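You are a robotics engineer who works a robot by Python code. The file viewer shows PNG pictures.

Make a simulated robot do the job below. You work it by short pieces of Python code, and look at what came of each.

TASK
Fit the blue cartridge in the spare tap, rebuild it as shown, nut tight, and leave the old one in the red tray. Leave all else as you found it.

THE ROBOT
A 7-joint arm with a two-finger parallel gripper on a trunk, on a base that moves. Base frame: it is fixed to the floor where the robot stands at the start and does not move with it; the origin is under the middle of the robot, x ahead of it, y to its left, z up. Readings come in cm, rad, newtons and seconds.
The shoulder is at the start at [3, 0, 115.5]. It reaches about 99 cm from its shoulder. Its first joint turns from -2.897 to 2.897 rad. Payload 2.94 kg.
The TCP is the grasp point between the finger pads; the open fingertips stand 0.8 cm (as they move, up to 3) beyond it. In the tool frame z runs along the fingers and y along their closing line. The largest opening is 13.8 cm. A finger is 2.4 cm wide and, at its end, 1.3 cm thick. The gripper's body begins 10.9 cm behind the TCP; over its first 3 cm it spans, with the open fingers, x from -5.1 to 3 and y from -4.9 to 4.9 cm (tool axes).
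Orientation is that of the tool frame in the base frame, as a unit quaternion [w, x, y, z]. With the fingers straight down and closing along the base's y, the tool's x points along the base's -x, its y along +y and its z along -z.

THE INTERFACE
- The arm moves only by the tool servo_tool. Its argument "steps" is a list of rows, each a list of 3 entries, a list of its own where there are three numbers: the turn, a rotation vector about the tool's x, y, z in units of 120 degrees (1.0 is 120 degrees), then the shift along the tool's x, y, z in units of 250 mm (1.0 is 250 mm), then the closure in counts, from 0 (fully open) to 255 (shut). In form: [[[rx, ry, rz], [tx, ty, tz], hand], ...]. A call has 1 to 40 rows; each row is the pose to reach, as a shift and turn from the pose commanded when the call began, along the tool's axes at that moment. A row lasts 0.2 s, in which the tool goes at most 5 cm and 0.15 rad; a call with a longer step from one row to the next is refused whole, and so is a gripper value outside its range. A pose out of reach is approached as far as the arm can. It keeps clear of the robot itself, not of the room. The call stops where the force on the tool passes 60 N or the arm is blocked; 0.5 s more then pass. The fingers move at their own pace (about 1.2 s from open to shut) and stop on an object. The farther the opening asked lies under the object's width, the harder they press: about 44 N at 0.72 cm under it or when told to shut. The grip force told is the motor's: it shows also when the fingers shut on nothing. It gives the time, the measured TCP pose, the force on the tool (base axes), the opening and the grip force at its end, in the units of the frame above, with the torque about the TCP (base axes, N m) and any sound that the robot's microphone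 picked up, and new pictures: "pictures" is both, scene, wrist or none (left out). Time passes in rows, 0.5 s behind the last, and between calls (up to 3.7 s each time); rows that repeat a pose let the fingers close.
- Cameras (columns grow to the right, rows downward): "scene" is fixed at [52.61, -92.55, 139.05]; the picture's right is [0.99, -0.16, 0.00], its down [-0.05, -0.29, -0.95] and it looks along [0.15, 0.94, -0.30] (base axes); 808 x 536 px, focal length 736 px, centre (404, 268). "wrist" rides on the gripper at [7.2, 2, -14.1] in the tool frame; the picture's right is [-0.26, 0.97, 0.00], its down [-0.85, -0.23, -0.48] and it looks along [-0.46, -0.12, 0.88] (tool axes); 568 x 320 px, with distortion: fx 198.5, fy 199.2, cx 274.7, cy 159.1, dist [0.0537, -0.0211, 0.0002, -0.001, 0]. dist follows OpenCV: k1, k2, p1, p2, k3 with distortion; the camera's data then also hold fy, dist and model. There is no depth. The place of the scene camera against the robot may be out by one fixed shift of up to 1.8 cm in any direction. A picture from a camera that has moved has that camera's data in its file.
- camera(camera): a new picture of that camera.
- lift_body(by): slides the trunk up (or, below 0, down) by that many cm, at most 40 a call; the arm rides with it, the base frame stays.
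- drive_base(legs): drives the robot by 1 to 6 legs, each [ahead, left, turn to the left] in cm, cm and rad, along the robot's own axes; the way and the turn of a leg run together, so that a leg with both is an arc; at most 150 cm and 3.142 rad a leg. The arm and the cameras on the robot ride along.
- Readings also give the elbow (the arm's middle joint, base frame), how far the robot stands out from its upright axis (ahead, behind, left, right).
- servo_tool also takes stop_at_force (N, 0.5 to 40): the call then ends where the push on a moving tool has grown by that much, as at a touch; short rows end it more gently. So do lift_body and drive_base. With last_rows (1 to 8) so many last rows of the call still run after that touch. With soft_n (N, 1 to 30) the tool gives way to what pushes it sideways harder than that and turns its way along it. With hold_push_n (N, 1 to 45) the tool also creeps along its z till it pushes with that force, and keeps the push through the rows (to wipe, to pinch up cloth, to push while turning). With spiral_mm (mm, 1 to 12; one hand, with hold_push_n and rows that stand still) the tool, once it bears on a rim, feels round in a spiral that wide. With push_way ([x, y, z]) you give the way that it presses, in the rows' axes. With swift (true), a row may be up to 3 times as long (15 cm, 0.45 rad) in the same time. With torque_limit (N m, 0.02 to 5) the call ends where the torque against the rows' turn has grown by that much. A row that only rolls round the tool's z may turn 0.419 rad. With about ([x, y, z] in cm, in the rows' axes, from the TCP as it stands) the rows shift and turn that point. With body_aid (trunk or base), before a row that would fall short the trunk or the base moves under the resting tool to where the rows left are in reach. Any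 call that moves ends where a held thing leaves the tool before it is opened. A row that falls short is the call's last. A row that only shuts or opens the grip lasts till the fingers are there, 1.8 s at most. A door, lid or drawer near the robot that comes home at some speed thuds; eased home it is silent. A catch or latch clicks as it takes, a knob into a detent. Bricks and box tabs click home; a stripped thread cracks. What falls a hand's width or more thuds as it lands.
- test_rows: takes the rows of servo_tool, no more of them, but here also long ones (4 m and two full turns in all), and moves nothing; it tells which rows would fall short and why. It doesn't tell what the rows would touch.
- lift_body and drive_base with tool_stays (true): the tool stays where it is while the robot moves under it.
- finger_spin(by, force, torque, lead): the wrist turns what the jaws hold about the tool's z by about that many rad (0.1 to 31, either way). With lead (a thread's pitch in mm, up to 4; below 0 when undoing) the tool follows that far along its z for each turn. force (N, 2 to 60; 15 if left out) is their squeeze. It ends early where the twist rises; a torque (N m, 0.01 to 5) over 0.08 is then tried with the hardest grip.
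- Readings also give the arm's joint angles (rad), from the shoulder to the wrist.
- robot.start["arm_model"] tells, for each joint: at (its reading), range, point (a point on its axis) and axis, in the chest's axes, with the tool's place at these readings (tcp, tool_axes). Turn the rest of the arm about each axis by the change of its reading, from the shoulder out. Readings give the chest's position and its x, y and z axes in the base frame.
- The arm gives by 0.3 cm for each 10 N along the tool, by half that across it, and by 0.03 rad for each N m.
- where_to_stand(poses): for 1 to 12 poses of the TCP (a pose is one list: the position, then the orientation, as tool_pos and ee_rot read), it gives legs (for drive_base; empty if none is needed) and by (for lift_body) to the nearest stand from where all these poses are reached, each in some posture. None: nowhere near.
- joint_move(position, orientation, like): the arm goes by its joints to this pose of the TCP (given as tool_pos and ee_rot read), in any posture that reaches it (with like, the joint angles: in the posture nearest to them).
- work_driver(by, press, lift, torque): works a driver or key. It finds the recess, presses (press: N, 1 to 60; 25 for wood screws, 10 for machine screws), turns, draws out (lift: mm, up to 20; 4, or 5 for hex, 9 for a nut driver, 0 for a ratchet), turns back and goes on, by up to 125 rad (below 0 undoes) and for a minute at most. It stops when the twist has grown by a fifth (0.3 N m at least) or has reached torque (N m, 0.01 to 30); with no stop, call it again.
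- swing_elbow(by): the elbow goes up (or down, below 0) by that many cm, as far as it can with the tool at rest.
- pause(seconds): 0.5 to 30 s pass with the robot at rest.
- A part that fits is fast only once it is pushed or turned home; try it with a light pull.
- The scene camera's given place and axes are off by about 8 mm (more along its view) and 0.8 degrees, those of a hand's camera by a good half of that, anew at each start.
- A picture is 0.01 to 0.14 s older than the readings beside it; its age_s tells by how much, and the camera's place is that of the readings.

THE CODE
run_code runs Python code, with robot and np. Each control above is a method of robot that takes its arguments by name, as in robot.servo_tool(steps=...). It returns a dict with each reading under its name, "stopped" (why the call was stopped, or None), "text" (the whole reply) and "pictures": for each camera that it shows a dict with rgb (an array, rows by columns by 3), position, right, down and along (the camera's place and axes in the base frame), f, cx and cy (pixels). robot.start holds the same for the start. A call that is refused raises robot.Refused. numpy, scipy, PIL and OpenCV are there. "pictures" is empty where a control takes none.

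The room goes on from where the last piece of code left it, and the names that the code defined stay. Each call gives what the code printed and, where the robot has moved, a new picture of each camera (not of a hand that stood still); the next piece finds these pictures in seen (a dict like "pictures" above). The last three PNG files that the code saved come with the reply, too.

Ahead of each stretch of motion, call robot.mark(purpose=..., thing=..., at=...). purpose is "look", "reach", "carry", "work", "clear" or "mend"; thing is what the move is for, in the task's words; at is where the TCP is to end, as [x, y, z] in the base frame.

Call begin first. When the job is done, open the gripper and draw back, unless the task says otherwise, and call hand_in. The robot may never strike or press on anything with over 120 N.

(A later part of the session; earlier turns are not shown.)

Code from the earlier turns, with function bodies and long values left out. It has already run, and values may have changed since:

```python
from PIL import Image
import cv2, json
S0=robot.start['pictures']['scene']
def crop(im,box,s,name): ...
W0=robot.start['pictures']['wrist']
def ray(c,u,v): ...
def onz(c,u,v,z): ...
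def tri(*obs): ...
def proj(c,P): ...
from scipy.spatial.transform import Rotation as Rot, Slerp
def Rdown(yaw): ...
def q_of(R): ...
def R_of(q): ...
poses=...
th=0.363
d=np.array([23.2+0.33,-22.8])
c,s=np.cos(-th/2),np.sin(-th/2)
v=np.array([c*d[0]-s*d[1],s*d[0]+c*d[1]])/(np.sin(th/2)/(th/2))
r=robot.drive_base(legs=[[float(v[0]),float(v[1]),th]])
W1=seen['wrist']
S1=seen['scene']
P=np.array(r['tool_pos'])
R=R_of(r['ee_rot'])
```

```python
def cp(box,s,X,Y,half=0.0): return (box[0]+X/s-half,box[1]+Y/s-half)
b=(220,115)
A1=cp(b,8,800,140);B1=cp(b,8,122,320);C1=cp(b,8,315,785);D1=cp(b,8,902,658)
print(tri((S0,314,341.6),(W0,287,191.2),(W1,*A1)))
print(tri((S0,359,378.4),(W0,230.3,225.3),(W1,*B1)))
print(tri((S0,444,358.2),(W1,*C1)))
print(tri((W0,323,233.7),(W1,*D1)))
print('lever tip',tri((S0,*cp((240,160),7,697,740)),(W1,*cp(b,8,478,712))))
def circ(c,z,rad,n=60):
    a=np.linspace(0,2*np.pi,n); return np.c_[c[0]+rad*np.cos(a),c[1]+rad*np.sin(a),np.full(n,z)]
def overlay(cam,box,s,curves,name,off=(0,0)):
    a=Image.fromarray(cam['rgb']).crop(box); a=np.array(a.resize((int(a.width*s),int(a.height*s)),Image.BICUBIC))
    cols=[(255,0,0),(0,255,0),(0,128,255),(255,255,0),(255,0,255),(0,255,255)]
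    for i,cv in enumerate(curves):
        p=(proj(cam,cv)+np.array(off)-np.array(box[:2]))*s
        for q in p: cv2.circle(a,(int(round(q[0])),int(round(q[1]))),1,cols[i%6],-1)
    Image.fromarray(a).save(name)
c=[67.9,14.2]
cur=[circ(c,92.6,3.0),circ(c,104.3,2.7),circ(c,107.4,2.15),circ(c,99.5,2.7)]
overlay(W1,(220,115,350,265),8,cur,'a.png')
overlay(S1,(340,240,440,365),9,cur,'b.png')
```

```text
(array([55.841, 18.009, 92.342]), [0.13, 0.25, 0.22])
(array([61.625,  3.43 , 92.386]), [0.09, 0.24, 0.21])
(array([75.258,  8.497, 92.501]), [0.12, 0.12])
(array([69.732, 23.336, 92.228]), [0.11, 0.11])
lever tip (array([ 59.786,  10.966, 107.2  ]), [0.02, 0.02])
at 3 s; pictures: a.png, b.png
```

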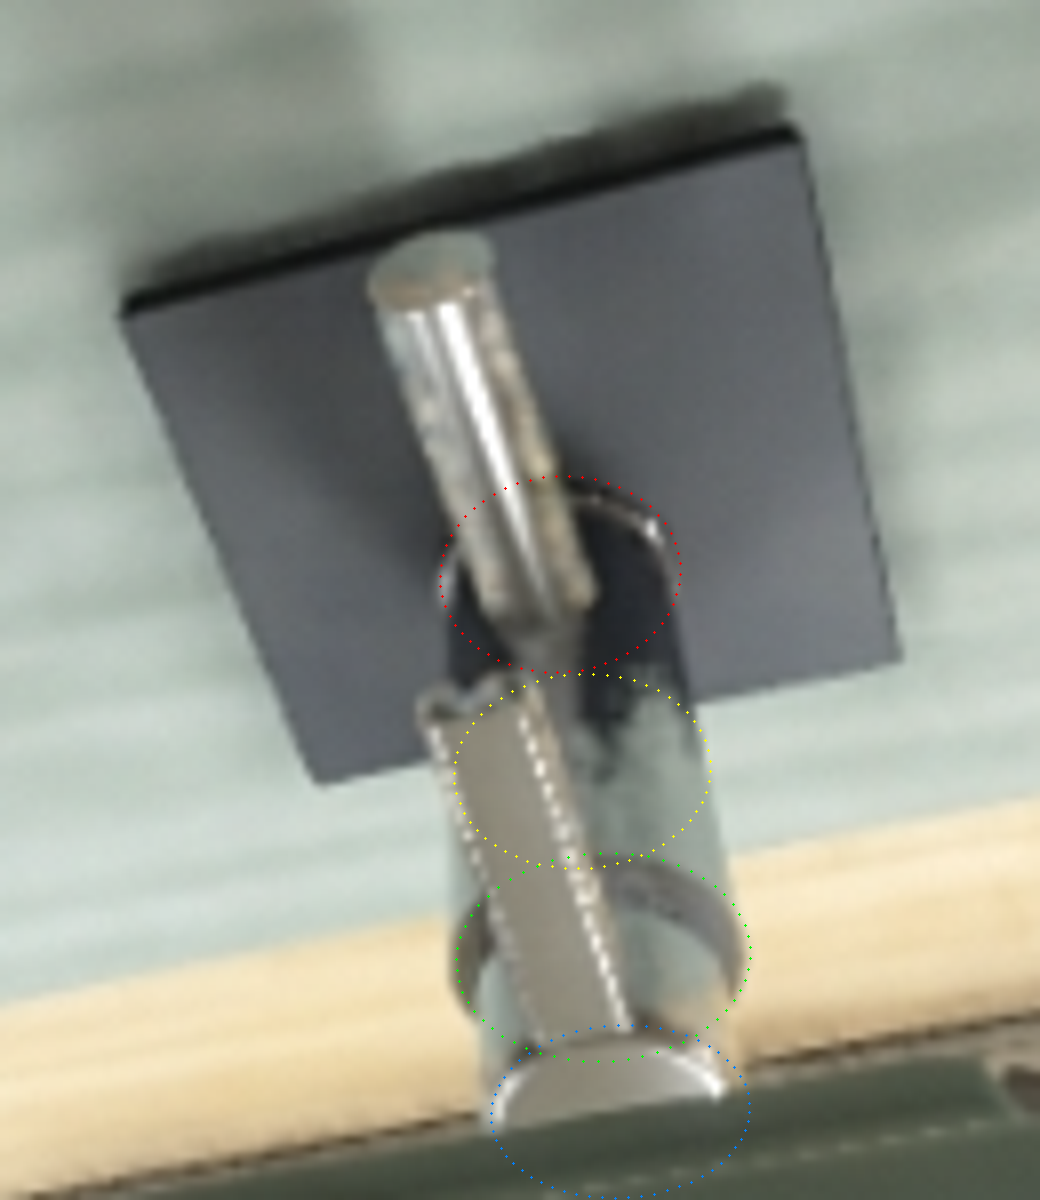

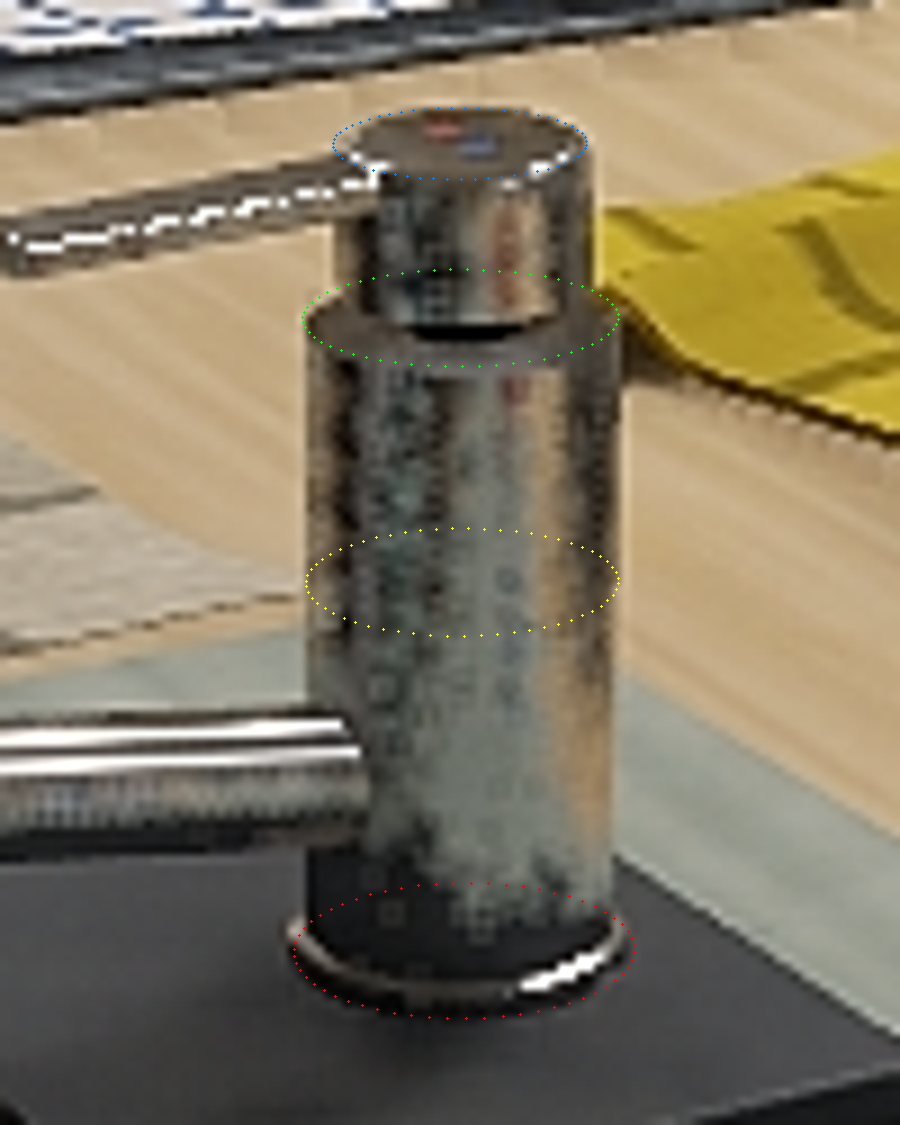

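```python
from scipy.interpolate import CubicSpline, PchipInterpolator
ST={'r':r,'g':0}
LOG=[]
def cur():
    r=ST['r']; return np.array(r['tool_pos'],float),R_of(r['ee_rot'])
def yaw_of(R):
    y=R.apply([0,1,0]); return np.degrees(np.arctan2(-y[0],y[1]))
def show(r):
    ST['r']=r; LOG.append(r)
    R=R_of(r['ee_rot'])
    print(r['text'].split('elbow')[0].replace('\n',' | '))
    extra=[l for l in r['text'].split('\n') if not l.startswith(('clock','tool_pos','ee_rot','wrist_force','moment','gripper_','joint angles','elbow','trunk travel','robot x','stands out','chest'))]
    print('  yaw %.2f'%yaw_of(R),'z-axis',R.apply([0,0,1]),'F tool',R.inv().apply(r['wrist_force']),'stopped',r['stopped'],extra)
    return r
def rows_from(poses,base=None):
    P0,R0=base if base is not None else cur()
    rows=[]
    for p,R,g in poses:
        rv=(R0.inv()*R).as_rotvec()/np.radians(120)
        t=R0.inv().apply(np.array(p)-P0)/25.0
        rows.append([[float(x) for x in rv],[float(x) for x in t],int(round(g))])
    return rows
def plan(wps,g=None,vmax=3.5,wmax=7.5,round_=2.5,base=None,gspan=(0,0.8),hold=0):
    """wps: list of (pos,yaw). polyline with rounded corners, eased in and out"""
    P0,R0=base if base is not None else cur()
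    pts=[np.r_[P0,yaw_of(R0)]]+[np.r_[np.array(p,float),y] for p,y in wps]
    pts=np.array(pts); sc=np.array([1,1,1,vmax/wmax])
    Q=pts*sc; dense=[Q[0]]
    for i in range(1,len(Q)-1):
        a=Q[i]-Q[i-1];b=Q[i+1]-Q[i];la=np.linalg.norm(a);lb=np.linalg.norm(b)
        rr=min(round_,la*0.5,lb*0.5); p0=Q[i]-a/la*rr;p2=Q[i]+b/lb*rr
        for t in np.linspace(0,1,12): dense.append((1-t)**2*p0+2*t*(1-t)*Q[i]+t*t*p2)
    dense.append(Q[-1]); dense=np.array(dense)
    dd=np.diff(dense,axis=0); seg=np.maximum(np.linalg.norm(dd[:,:3],axis=1),np.abs(dd[:,3]))+1e-9
    s=np.r_[0,np.cumsum(seg)]; L=s[-1]
    n=2
    while True:
        w=np.minimum(np.minimum((np.arange(n)+0.8)/2.2,(n-np.arange(n)-0.4)/2.6),1.0)
        if w.sum()*vmax>=L: break
        n+=1
    ss=np.cumsum(w)/w.sum()*L
    out=[];g0=ST['g'];g=g0 if g is None else g
    for i,x in enumerate(ss):
        q=np.array([np.interp(x,s,dense[:,k]) for k in range(4)])/sc
        f=np.clip((x/L-gspan[0])/(gspan[1]-gspan[0]),0,1)
        out.append((q[:3],Rdown(q[3]),g0+(g-g0)*f))
    out+= [out[-1]]*hold
    return out
def run(poses,base=None,pictures='both',**kw):
    rows=rows_from(poses,base)
    r=robot.servo_tool(steps=rows,pictures=pictures,**kw); ST['g']=rows[-1][2]
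    ST['cmd']=(np.array(poses[-1][0]),poses[-1][1])
    return show(r)
def go(wps,g=None,base=None,kw={},**k):
    return run(plan(wps,g,base=base,**k),base=base,**kw)
def grip(g,n=1,**kw):
    r=robot.servo_tool(steps=[[[0,0,0],[0,0,0],int(g)]]*n,pictures='both',**kw); ST['g']=g; return show(r)
def mark(p,t,at): robot.mark(purpose=p,thing=t,at=[round(float(x),1) for x in at])
YAW=21.0
ps=plan([([60,11.5,112.6],YAW),([68.0,14.1,112.6],YAW)],g=125)
print(robot.test_rows(steps=rows_from(ps))['text'])
mark('reach','tap lever',[68.0,14.1,107.8])
r=run(ps)
```

```text
every row is in reach
clock: 5.0 | tool_pos: [67.8, 13.94, 112.62] | ee_rot: [-0.001, -0.183, 0.983, -0.002] | wrist_force: [0.1, -1.2, 0.0] | moment: [0.0, -0.03, 0.03] | gripper_width: 7.06 | gripper_force: 0.1 | joint angles: [-0.513, 0.51, -0.246, 1.328, 0.119, 1.321, 0.258] | 
  yaw 21.09 z-axis [-0.001 -0.004 -1.   ] F tool [ 0.339 -1.156  0.005] stopped None ["joints allow a turn about the tool's z of: [3.316, -3.491]"]
at 5 s; pictures: scene, wrist
```

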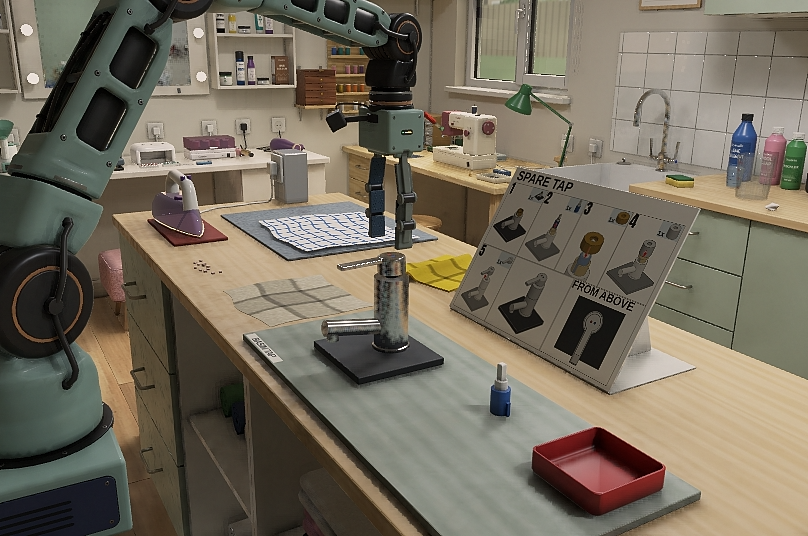

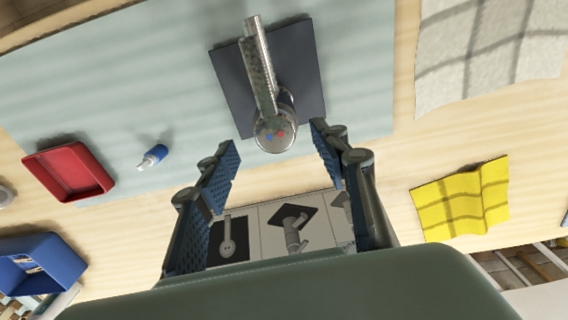

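```python
W2=seen['wrist'];S2=seen['scene'];r2=r
r=robot.camera(camera='wrist'); print(r['text'])
P,R=cur()
def fing(P,R,w,tip):
    out=[]
    for sy in (-1,1):
        out.append(np.array([P+R.apply([x,sy*w/2,tip]) for x in np.linspace(-1.2,1.2,15)]))
    return out
c=[68.0,14.1]
cv=[circ(c,107.4,2.15),circ(c,104.3,2.7)]+fing(P,R,7.06,2.6)
overlay(W2,(200,70,350,190),8,cv,'a.png')
overlay(S2,(350,200,440,300),10,cv+fing(P,R,7.06+2.6,2.6),'b.png')
crop(W2['rgb'],(190,0,340,150),7,'c.png')
```

```text
taken
at 5 s; pictures: a.png, b.png, c.png
```

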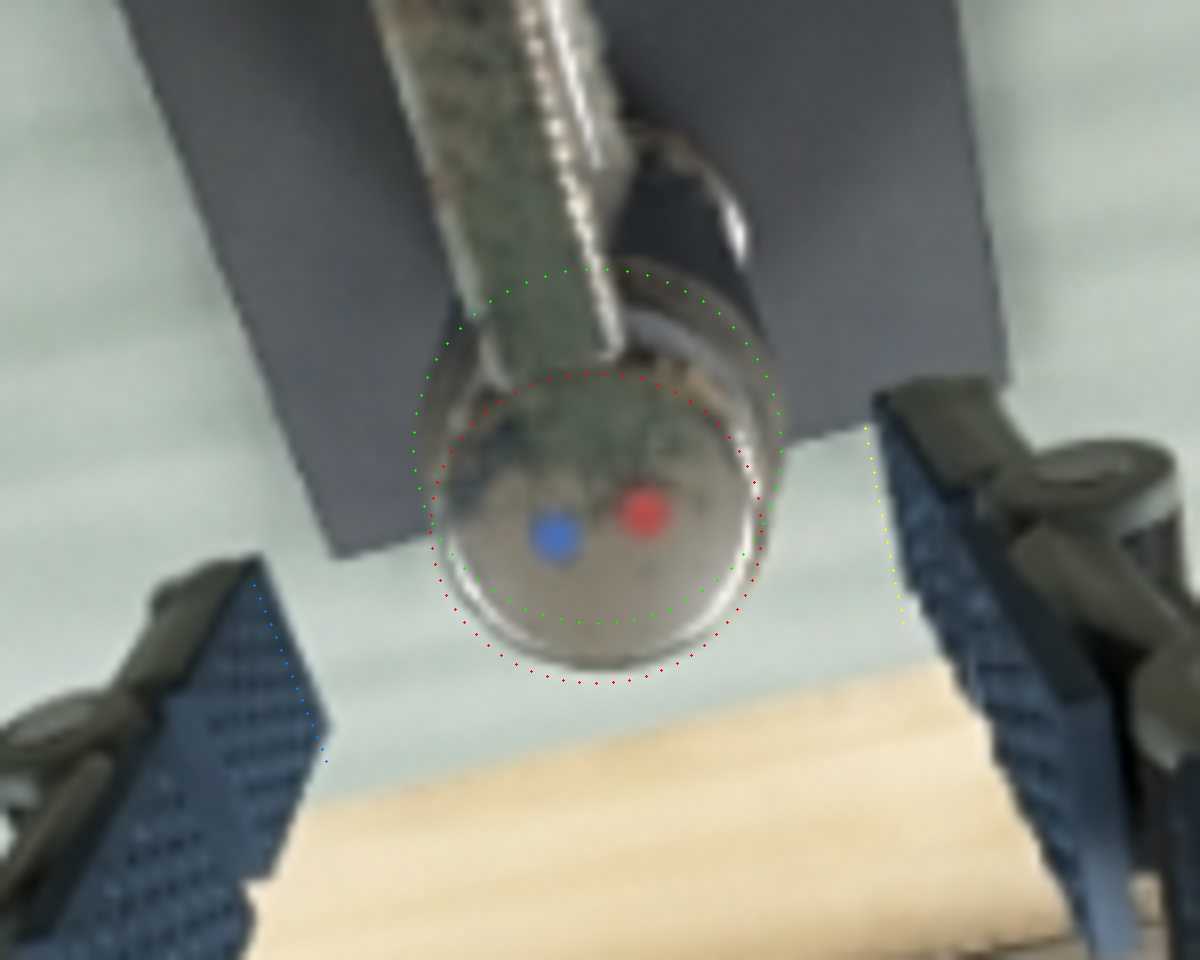

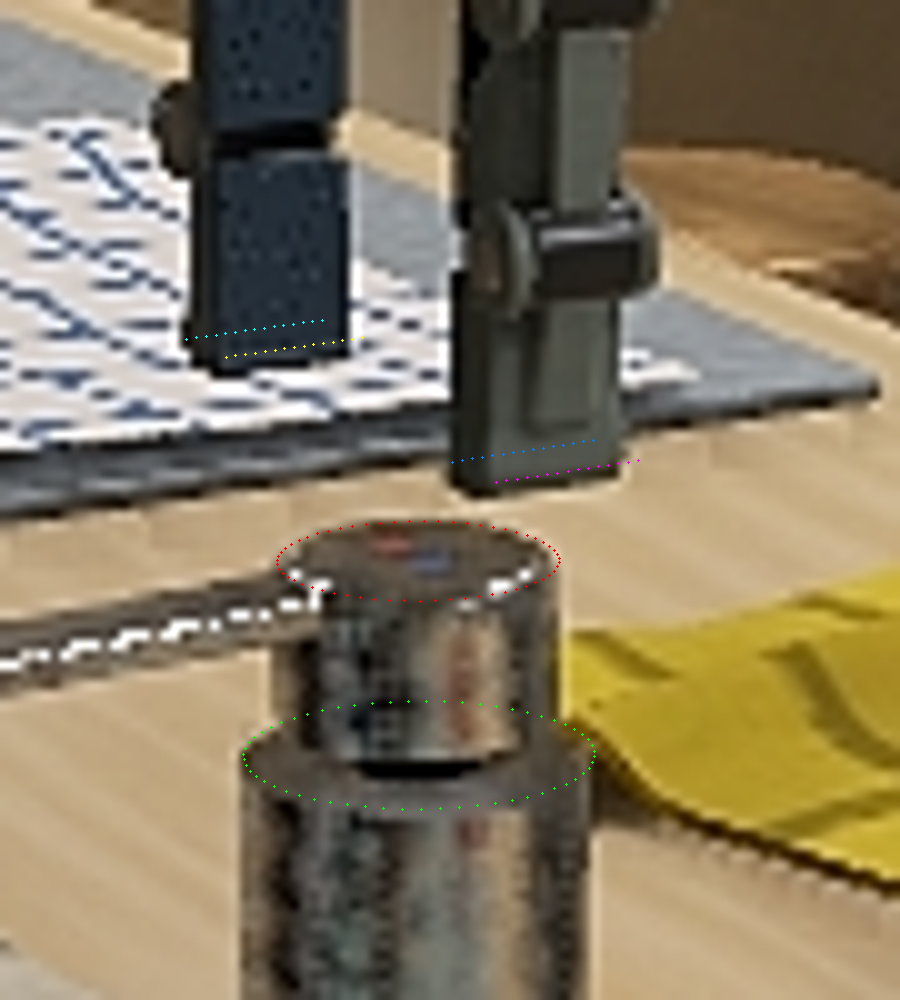

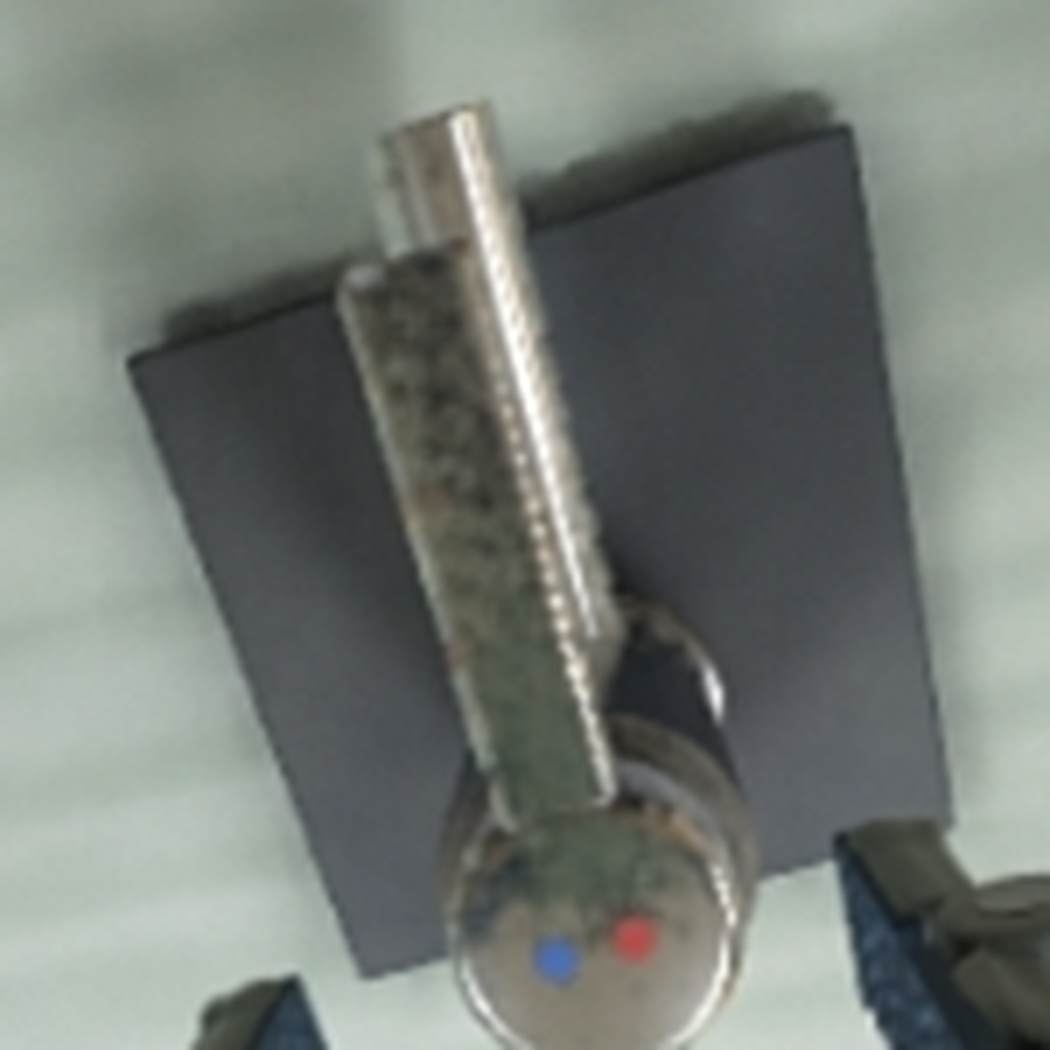

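```python
from scipy.optimize import least_squares
def corr(c,x):
    """camera with offset x (3 shift in camera axes, 3 rot in camera axes)"""
    M=np.array([c['right'],c['down'],c['along']],float).T
    U,_,Vt=np.linalg.svd(M);M=U@Vt
    M2=M@Rot.from_rotvec(x[3:6]).as_matrix()
    d=dict(c);d['position']=np.array(c['position'])+M@x[:3];d['right'],d['down'],d['along']=M2.T
    return d
OBS=[]  # (cam, name, u, v, sigma)
def ob(c,name,uv,sg=0.5): OBS.append((c,name,uv[0],uv[1],sg))
ob(S0,'A',(314,341.6));ob(S0,'B',(359,378.4));ob(S0,'C',(444,358.2))
ob(W0,'A',(287,191.2),.8);ob(W0,'B',(230.3,225.3),.8);ob(W0,'D',(323,233.7),.8)
ob(W1,'A',A1);ob(W1,'B',B1);ob(W1,'C',C1);ob(W1,'D',D1)
b=(190,0);ob(W2,'A',cp(b,7,850,127));ob(W2,'B',cp(b,7,128,362));ob(W2,'C',cp(b,7,362,980))
b=(200,70);ob(W2,'blue',cp(b,8,554,537),.3);ob(W2,'red',cp(b,8,645,514),.3)
b=(350,200);ob(S2,'red',cp(b,10,393,544),.4);ob(S2,'blue',cp(b,10,432,561),.4)
FOBS=[] # cam, reading, sx, sy, outer, tipname, uv
def fo(c,r,sx,sy,outer,tn,uv,sg=0.7): FOBS.append((c,np.array(r['tool_pos']),R_of(r['ee_rot']),r['gripper_width'],sx,sy,outer,tn,uv,sg))
r1={'tool_pos':[52.05, 9.64, 110.61],'ee_rot':[0.0, -0.178, 0.984, 0.0],'gripper_width':13.82}
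b=(200,70)
for sx,sy,XY in [(1,-1,(258,553)),(-1,-1,(333,727)),(1,1,(872,398)),(-1,1,(905,590))]: fo(W2,r2,sx,sy,0,'t7',cp(b,8,*XY))
for sx,sy,XY in [(1,-1,(477,396)),(-1,-1,(507,450)),(1,1,(893,290)),(-1,1,(897,357))]: fo(W1,r1,sx,sy,0,'t14',cp((0,0),2.5,*XY),1.0)
b=(350,200)
for sx,sy,o,XY in [(1,1,0,(218,376)),(-1,1,0,(351,357)),(1,-1,1,(480,497)),(-1,-1,1,(622,476))]: fo(S2,r2,sx,sy,o,'t7',cp(b,10,*XY))
b=(240,160)
for sx,sy,o,XY in [(1,1,0,(140,577)),(-1,1,0,(246,563)),(1,-1,1,(400,758)),(-1,-1,1,(523,742))]: fo(S1,r1,sx,sy,o,'t14',cp(b,7,*XY))
PT={'A':[55.8,18,92.3],'B':[61.6,3.4,92.3],'C':[75.3,8.5,92.3],'D':[69.7,23.3,92.3],'blue':[68.2,13.5,107.4],'red':[67.8,14.6,107.4]}
TIP={'t7':(2.8,0.5),'t14':(0.8,0.1),'hw':(1.2,0.1),'th':(1.3,0.15),'dw':(0,0.1)}
CAL={}
def ba(verbose=True):
    names=list(PT);tn=list(TIP)
    def unpack(x):
        return x[:6],x[6:12],{n:x[12+3*i:15+3*i] for i,n in enumerate(names)},{n:x[12+3*len(names)+i] for i,n in enumerate(tn)}
    def res(x):
        xw,xs,pt,tp=unpack(x);out=[]
        cc=lambda c: corr(c,xw if 'dist' in c else xs)
        for c,n,u,v,sg in OBS: out+=list((proj(cc(c),pt[n])[0]-[u,v])/sg)
        for c,P,R,w,sx,sy,o,t,uv,sg in FOBS:
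            out+=list((proj(cc(c),P+R.apply([sx*tp['hw'],sy*(w/2+tp['dw']+o*tp['th']),tp[t]]))[0]-uv)/sg)
        out+=list(xw[:3]/0.3)+list(xw[3:]/0.006)+list(xs[:3]/1.0)+list(xs[3:]/0.01)
        out+=[(tp[n]-TIP[n][0])/TIP[n][1] for n in tn]
        out+=[(pt[n][2]-pt['A'][2])/0.02 for n in 'BCD']+[(pt['red'][2]-pt['blue'][2])/0.02]
        return np.array(out)
    x0=np.r_[np.zeros(12),np.concatenate([PT[n] for n in names]),[TIP[n][0] for n in tn]]
    s=least_squares(res,x0,loss='soft_l1',f_scale=1.5)
    xw,xs,pt,tp=unpack(s.x);CAL.update(xw=xw,xs=xs,pt=pt,tp=tp)
    sd=np.sqrt(np.diag(np.linalg.inv(s.jac.T@s.jac)));sw,ss,sp,st=unpack(sd)
    if verbose:
        print('wrist',xw[:3],np.degrees(xw[3:]),sw[:3]);print('scene',xs[:3],np.degrees(xs[3:]));print(tp)
        for n in names: print(n,pt[n],sp[n])
        print(np.round(res(s.x)[:2*(len(OBS)+len(FOBS))],1))
def C(c): return corr(c,CAL['xw'] if 'dist' in c else CAL['xs'])
ba()
print((CAL['pt']['red']+CAL['pt']['blue'])/2, CAL['pt']['red']-CAL['pt']['blue'])
```

```text
wrist [-0.103  0.23   0.207] [-0.049  0.339 -0.092] [0.114 0.08  0.147]
scene [0.002 0.427 0.097] [ 0.243  0.103 -0.526]
{'t7': np.float64(2.8594103770901045), 't14': np.float64(0.7859653997869924), 'hw': np.float64(1.1819695796253018), 'th': np.float64(1.205150576638923), 'dw': np.float64(-0.0004828767936654288)}
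A [56.218 18.017 92.418] [0.095 0.117 0.145]
B [61.95   3.481 92.419] [0.095 0.128 0.145]
C [75.596  8.752 92.42 ] [0.11  0.14  0.146]
D [69.904 23.481 92.418] [0.191 0.187 0.146]
blue [ 68.319  13.611 107.521] [0.047 0.047 0.133]
red [ 67.881  14.737 107.52 ] [0.046 0.047 0.133]
[ 0.5 -0.1 -0.2  0.1  0.5 -0.2 -0.3  2.2 -1.   1.6  0.7  0.7  0.4 -0.8
  0.5 -1.3  0.4 -1.2 -0.2 -0.5 -0.  -0.2  0.   0.7 -0.3  0.   0.   0.1
 -0.1  0.1 -0.3 -0.2 -0.3  0.4 -0.6  0.  -1.4  0.3 -1.2 -0.2 -0.6 -0.
  1.5 -0.9  1.3 -0.1  0.7  0.2  0.9  0.8 -0.3 -0.4 -0.1 -0.2  0.3  0.3
  0.   0.4 -0.  -0.2 -0.1 -0.1  0.8  0.2 -0.7 -0. ]
[ 68.1    14.174 107.52 ] [-0.439  1.126 -0.002]
at 5 s; pictures: none, as the robot has not moved
```

```python
AX=np.array([68.1,14.17]);YAW=21.2
mark('reach','tap lever',[*AX,108.1])
r=go([([*AX,108.1],YAW)],g=150,vmax=2.5)
P,R=cur()
if np.linalg.norm(P[:2]-AX)<0.2:
    r=grip(255,3)
```

```text
clock: 6.3 | tool_pos: [68.25, 14.26, 108.15] | ee_rot: [0.0, -0.182, 0.983, 0.001] | wrist_force: [-0.4, 0.4, 1.0] | moment: [0.0, -0.04, 0.03] | gripper_width: 5.71 | gripper_force: 0.0 | joint angles: [-0.506, 0.548, -0.236, 1.398, 0.131, 1.21, 0.251] | 
  yaw 20.98 z-axis [-0.     0.002 -1.   ] F tool [ 0.23   0.519 -0.999] stopped None ["joints allow a turn about the tool's z of: [3.316, -4.014]"]
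clock: 7.4 | tool_pos: [68.26, 14.2, 108.07] | ee_rot: [0.001, -0.182, 0.983, 0.0] | wrist_force: [-0.7, -2.2, 0.1] | mean force: [-0.02, -1.62, -0.01] | moment: [-0.08, 0.0, -0.01] | gripper_width: 4.48 | gripper_force: 43.1 | joint angles: [-0.506, 0.548, -0.236, 1.4, 0.131, 1.21, 0.251] | 
  yaw 20.98 z-axis [ 0.002  0.    -1.   ] F tool [ 1.441 -1.804 -0.102] stopped None ['mean force: [-0.02, -1.62, -0.01]', "joints allow a turn about the tool's z of: [3.316, -4.014]"]
at 7 s; pictures: scene, wrist
```

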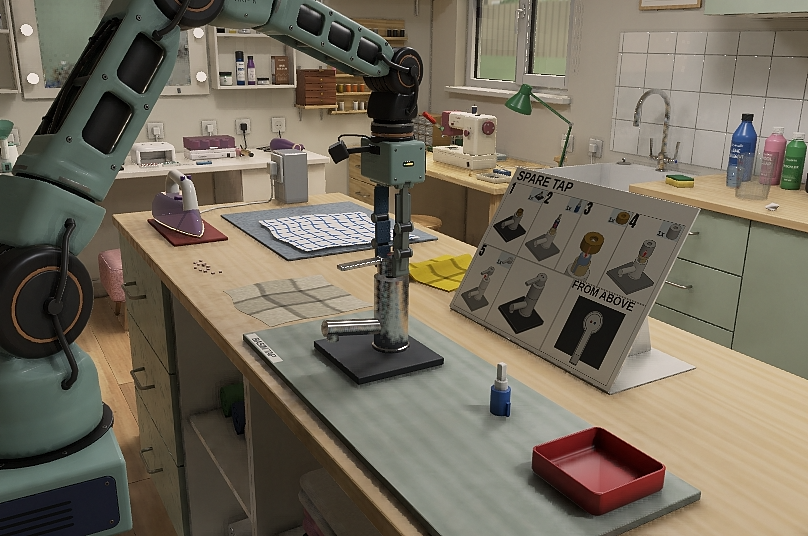

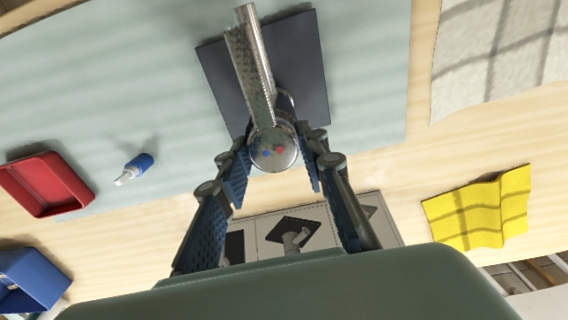

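```python
W3=seen['wrist'];S3=seen['scene'];r3=ST['r']
P,R=cur()
cv=[circ(AX,107.52,2.2),circ(AX,104.4,2.7)]+fing(P,R,4.48,3.0)
overlay(C(W3),(200,90,350,210),8,cv,'a.png')
overlay(C(S3),(350,220,440,320),10,cv+fing(P,R,4.48+2.4,3.0),'b.png')
```

```text
at 7 s; pictures: a.png, b.png
```

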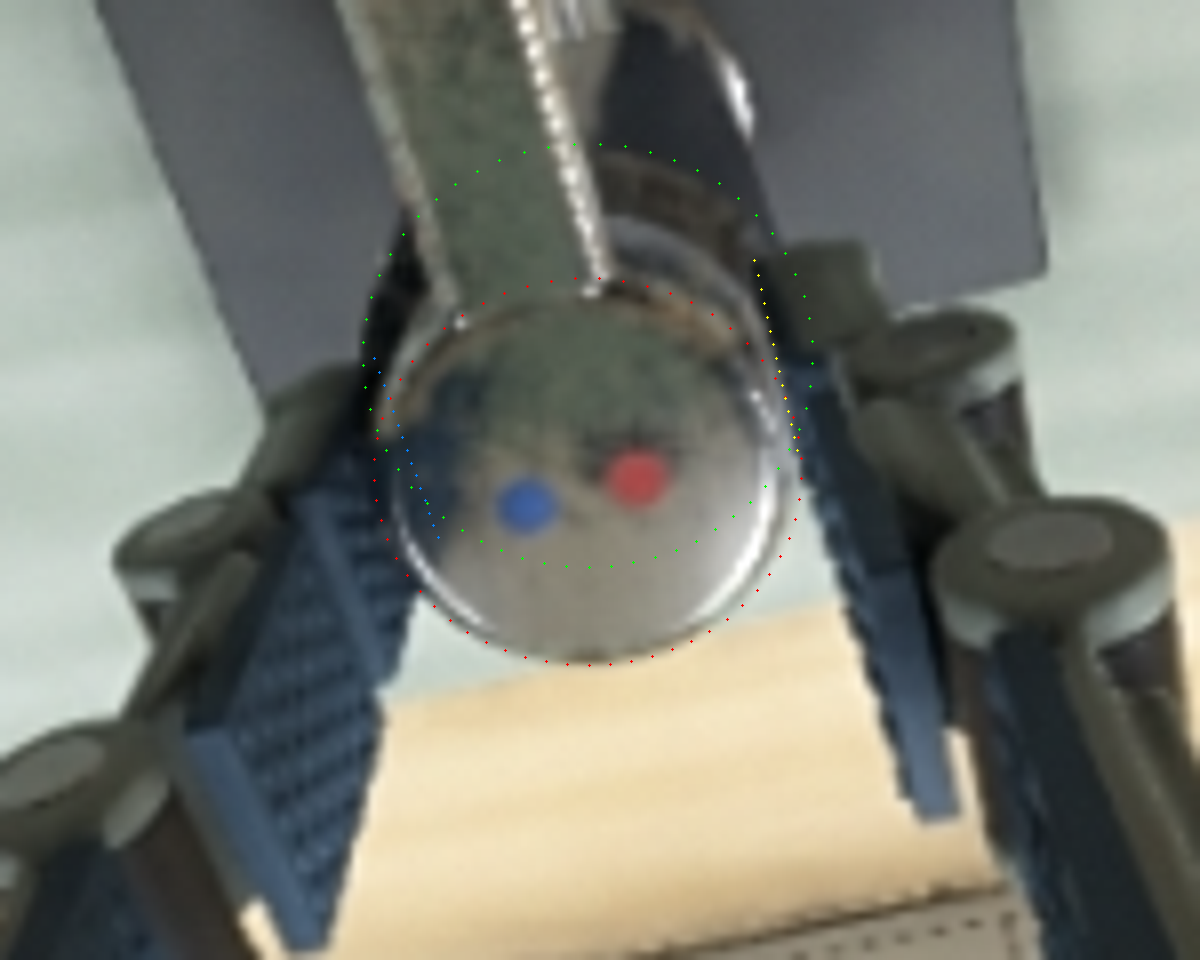

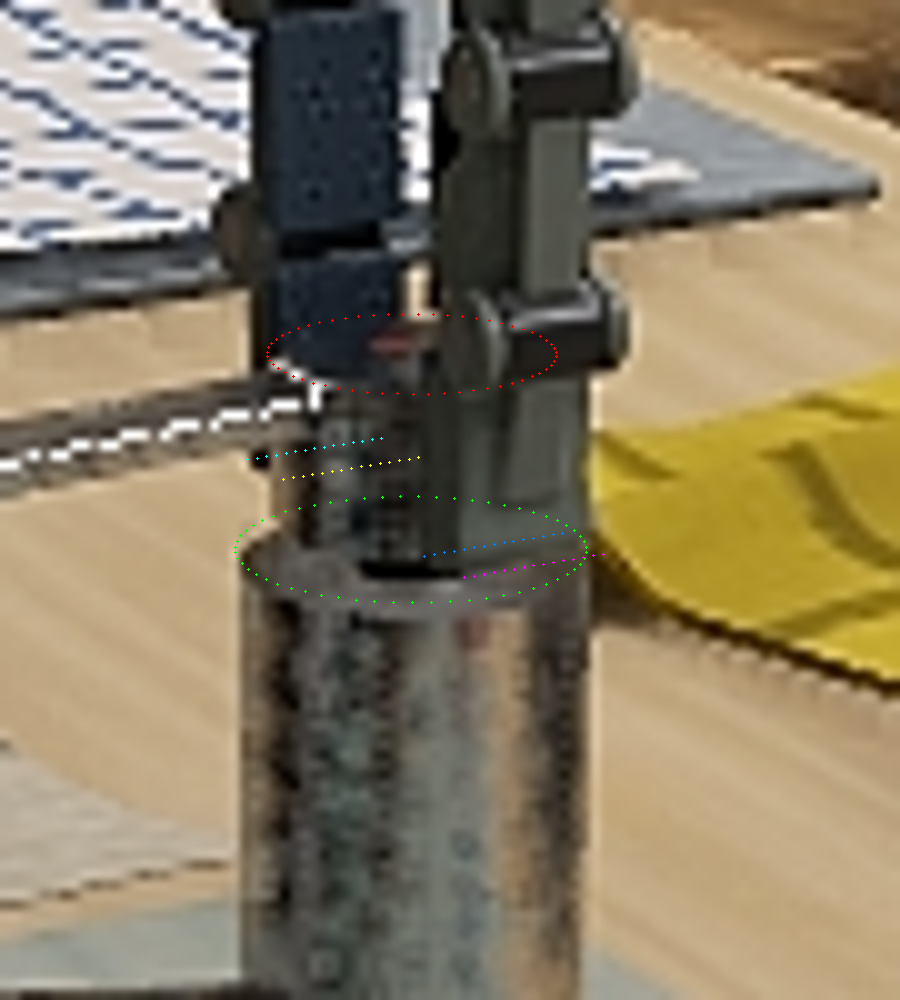

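```python
LEV=dict(P=np.array([68.26,14.2,108.07]),yaw=20.98,W=W3)
def rel(dzs,g=None,**kw):
    """rows of tool-frame shifts in cm: each dz (down +) or (dx,dy,dz)"""
    g=ST['g'] if g is None else g
    rows=[]
    for d in dzs:
        d=[0,0,d] if np.isscalar(d) else list(d)
        rows.append([[0,0,float(d[3]/120) if len(d)>3 else 0],[float(x)/25 for x in d[:3]],int(g)])
    r=robot.servo_tool(steps=rows,pictures='both',**kw);ST['g']=g;return show(r)
mark('work','tap lever',[*AX,109.6])
r=rel([-0.3,-0.7,-1.1,-1.5],stop_at_force=38)
crop(r['pictures']['scene']['rgb'],(300,200,460,400),5,'a.png')
```

```text
clock: 8.6 | tool_pos: [68.24, 14.25, 109.52] | ee_rot: [0.0, -0.182, 0.983, 0.0] | wrist_force: [-0.1, -2.8, -1.8] | moment: [-0.07, -0.01, 0.03] | gripper_width: 4.48 | gripper_force: 42.6 | joint angles: [-0.506, 0.538, -0.236, 1.375, 0.127, 1.244, 0.255] | 
  yaw 20.98 z-axis [ 0.  0. -1.] F tool [ 1.096 -2.579  1.8  ] stopped None ["joints allow a turn about the tool's z of: [3.316, -4.014]"]
at 9 s; pictures: scene, wrist, a.png
```

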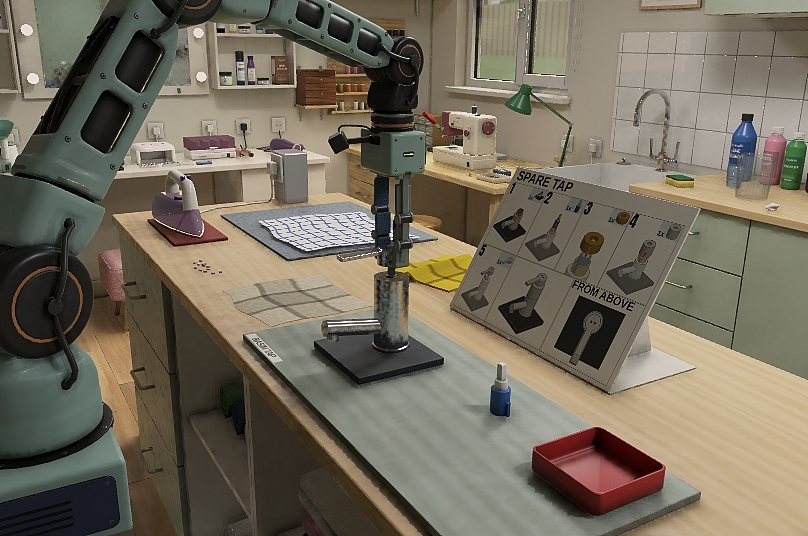

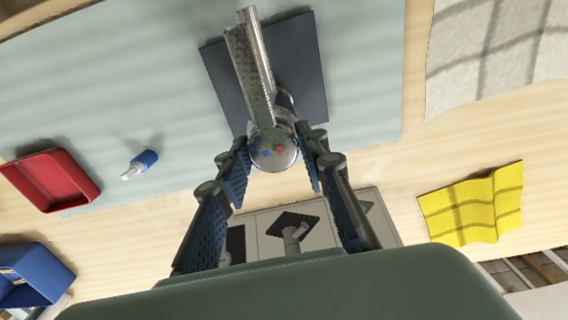

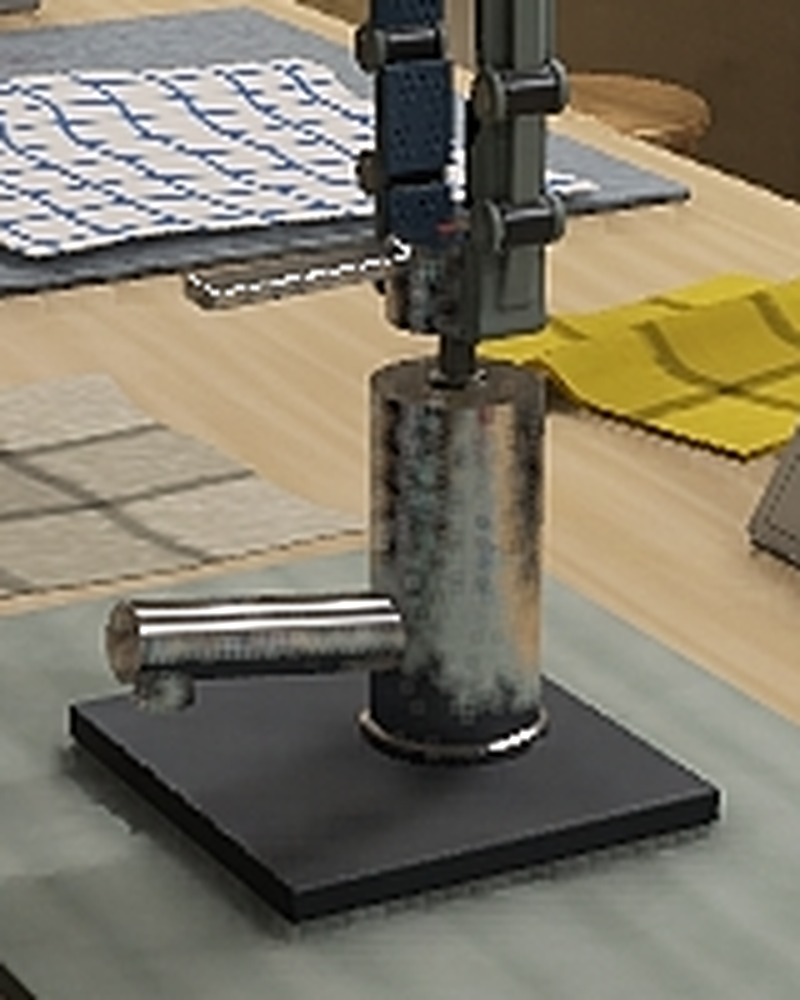

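```python
an=np.radians(21.0);Nn=np.array([np.cos(an),np.sin(an)]);Tt=np.array([-np.sin(an),np.cos(an)])
def nt(n,t): return n*Nn+t*Tt
def to_nt(p): return np.array([p[:2]@Nn,p[:2]@Tt])
print(to_nt(AX),[to_nt(CAL['pt'][k]) for k in 'ABCD'])
pl=nt(68.0,3.0)
P,R=cur()
mark('carry','tap lever',[*pl,94.4])
r=go([([P[0],P[1],112.5],21),([*pl,112.0],21),([*pl,95.4],21)],round_=2.0 if False else 6.0)
r=rel([0.4,0.8,1.2,1.6],stop_at_force=4)
crop(r['pictures']['scene']['rgb'],(280,200,440,400),5,'a.png')
```

```text
[ 68.655 -11.176] [array([58.94 , -3.327]), array([ 59.083, -18.951]), array([ 73.711, -18.92 ]), array([73.676, -3.131])]
clock: 11.2 | tool_pos: [62.34, 27.32, 95.65] | ee_rot: [0.001, -0.182, 0.983, 0.002] | wrist_force: [0.6, -0.1, -0.9] | moment: [0.0, -0.01, -0.01] | gripper_width: 4.48 | gripper_force: 42.6 | joint angles: [-0.686, 0.833, -0.19, 1.272, 0.162, 1.049, 0.468] | 
  yaw 20.98 z-axis [ 0.001  0.004 -1.   ] F tool [-0.522 -0.311  0.9  ] stopped None ["joints allow a turn about the tool's z of: [2.967, -4.014]"]
clock: 12.7 | tool_pos: [62.44, 27.06, 94.3] | ee_rot: [0.001, -0.182, 0.983, 0.002] | wrist_force: [0.6, 0.1, 0.3] | moment: [0.0, 0.02, 0.0] | gripper_width: 4.48 | gripper_force: 42.4 | joint angles: [-0.682, 0.85, -0.185, 1.278, 0.166, 1.025, 0.466] | 
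  yaw 20.98 z-axis [ 0.001  0.004 -1.   ] F tool [-0.597 -0.12  -0.299] stopped stopped in row 4: the force on the tool changed by as much as was asked; the commanded pose now lies on the row's line, as far along as the tool got ["joints allow a turn about the tool's z of: [2.967, -4.014]", "stopped in row 4: the force on the tool changed by as much as was asked; the commanded pose now lies on the row's line, as far along as the tool got"]
at 13 s; pictures: scene, wrist, a.png
```

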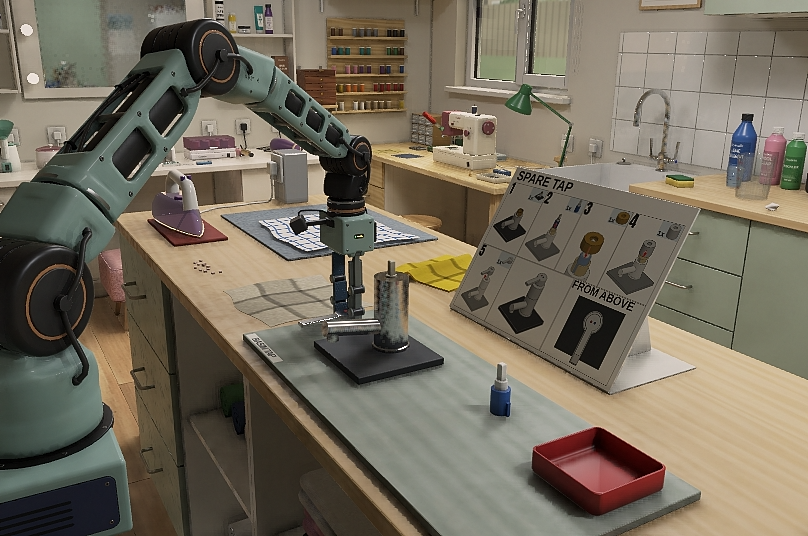

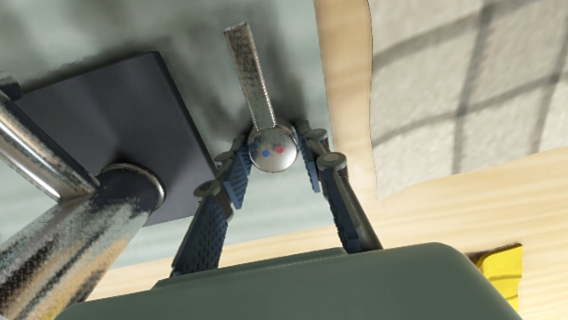

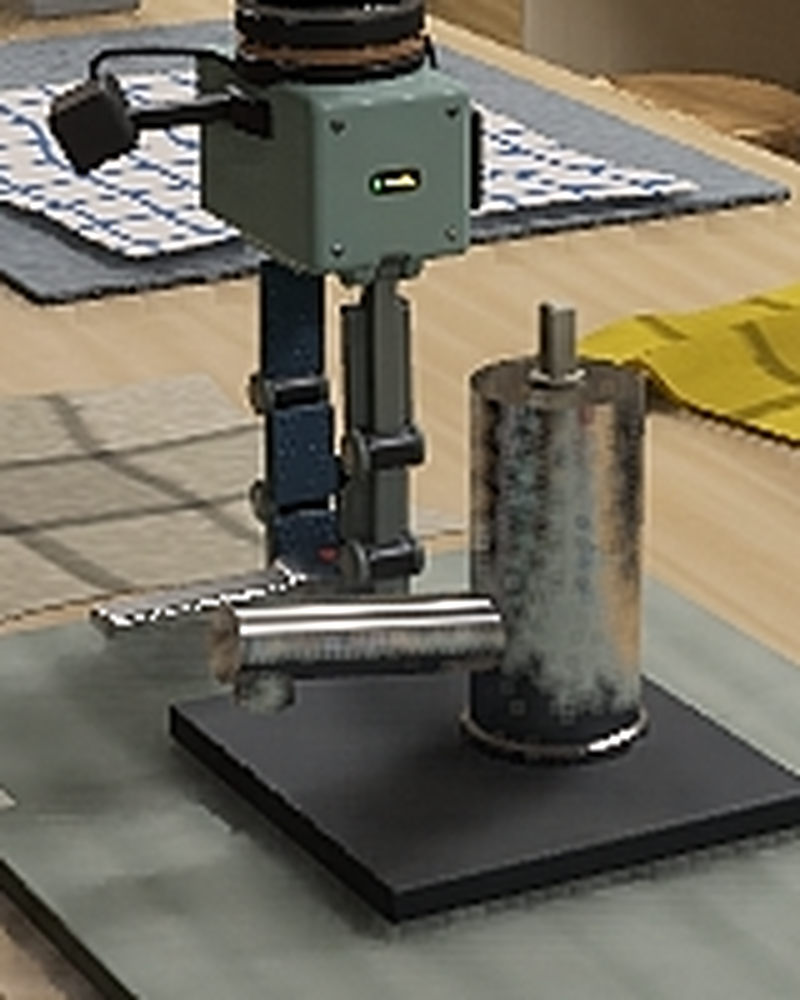

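```python
W4=seen['wrist'];S4=seen['scene'];r4=ST['r']
def mount(r,c):
    P=np.array(r['tool_pos']);R=R_of(r['ee_rot'])
    M=np.array([c['right'],c['down'],c['along']]).T
    return R.inv().apply(np.array(c['position'])-P),R.inv().as_matrix()@M
for rr in LOG+[robot.start]:
    m=mount(rr,rr['pictures']['wrist']);print(m[0],m[1].T.ravel(),rr['pictures']['wrist']['position'])
print(W2['position'],W3['position'],W4['position'],robot.camera(camera='wrist')['pictures']['wrist']['position'])
crop(W4['rgb'],(0,30,260,320),4,'a.png')
crop(S4['rgb'],(360,250,425,360),10,'b.png')
```

```text
[  7.284   2.198 -14.058] [-0.262  0.965  0.001 -0.849 -0.229 -0.476 -0.459 -0.126  0.879] [ 60.23  13.43 126.69]
[  7.409   2.228 -14.128] [-0.261  0.965 -0.    -0.849 -0.23  -0.475 -0.459 -0.124  0.88 ] [ 60.54  13.66 122.28]
[  7.347   2.073 -14.275] [-0.262  0.965 -0.001 -0.849 -0.231 -0.475 -0.458 -0.123  0.88 ] [ 60.63  13.5  122.33]
[  7.359   2.008 -14.11 ] [-0.262  0.965  0.    -0.849 -0.23  -0.476 -0.46  -0.125  0.879] [ 60.65  13.49 123.63]
[  7.313   2.023 -14.013] [-0.261  0.965  0.001 -0.849 -0.229 -0.475 -0.459 -0.125  0.88 ] [ 54.77  26.53 109.65]
[  7.318   2.261 -14.102] [-0.262  0.965  0.001 -0.849 -0.23  -0.476 -0.459 -0.125  0.879] [ 54.78  26.49 108.39]
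[  7.286   1.926 -14.104] [-0.263  0.965 -0.003 -0.849 -0.233 -0.475 -0.459 -0.123  0.88 ] [ 30.79  22.17 124.8 ]
[ 60.23  13.43 126.69] [ 60.63  13.5  122.33] [ 54.78  26.49 108.39] [ 54.78  26.49 108.39]
at 13 s; pictures: a.png, b.png
```

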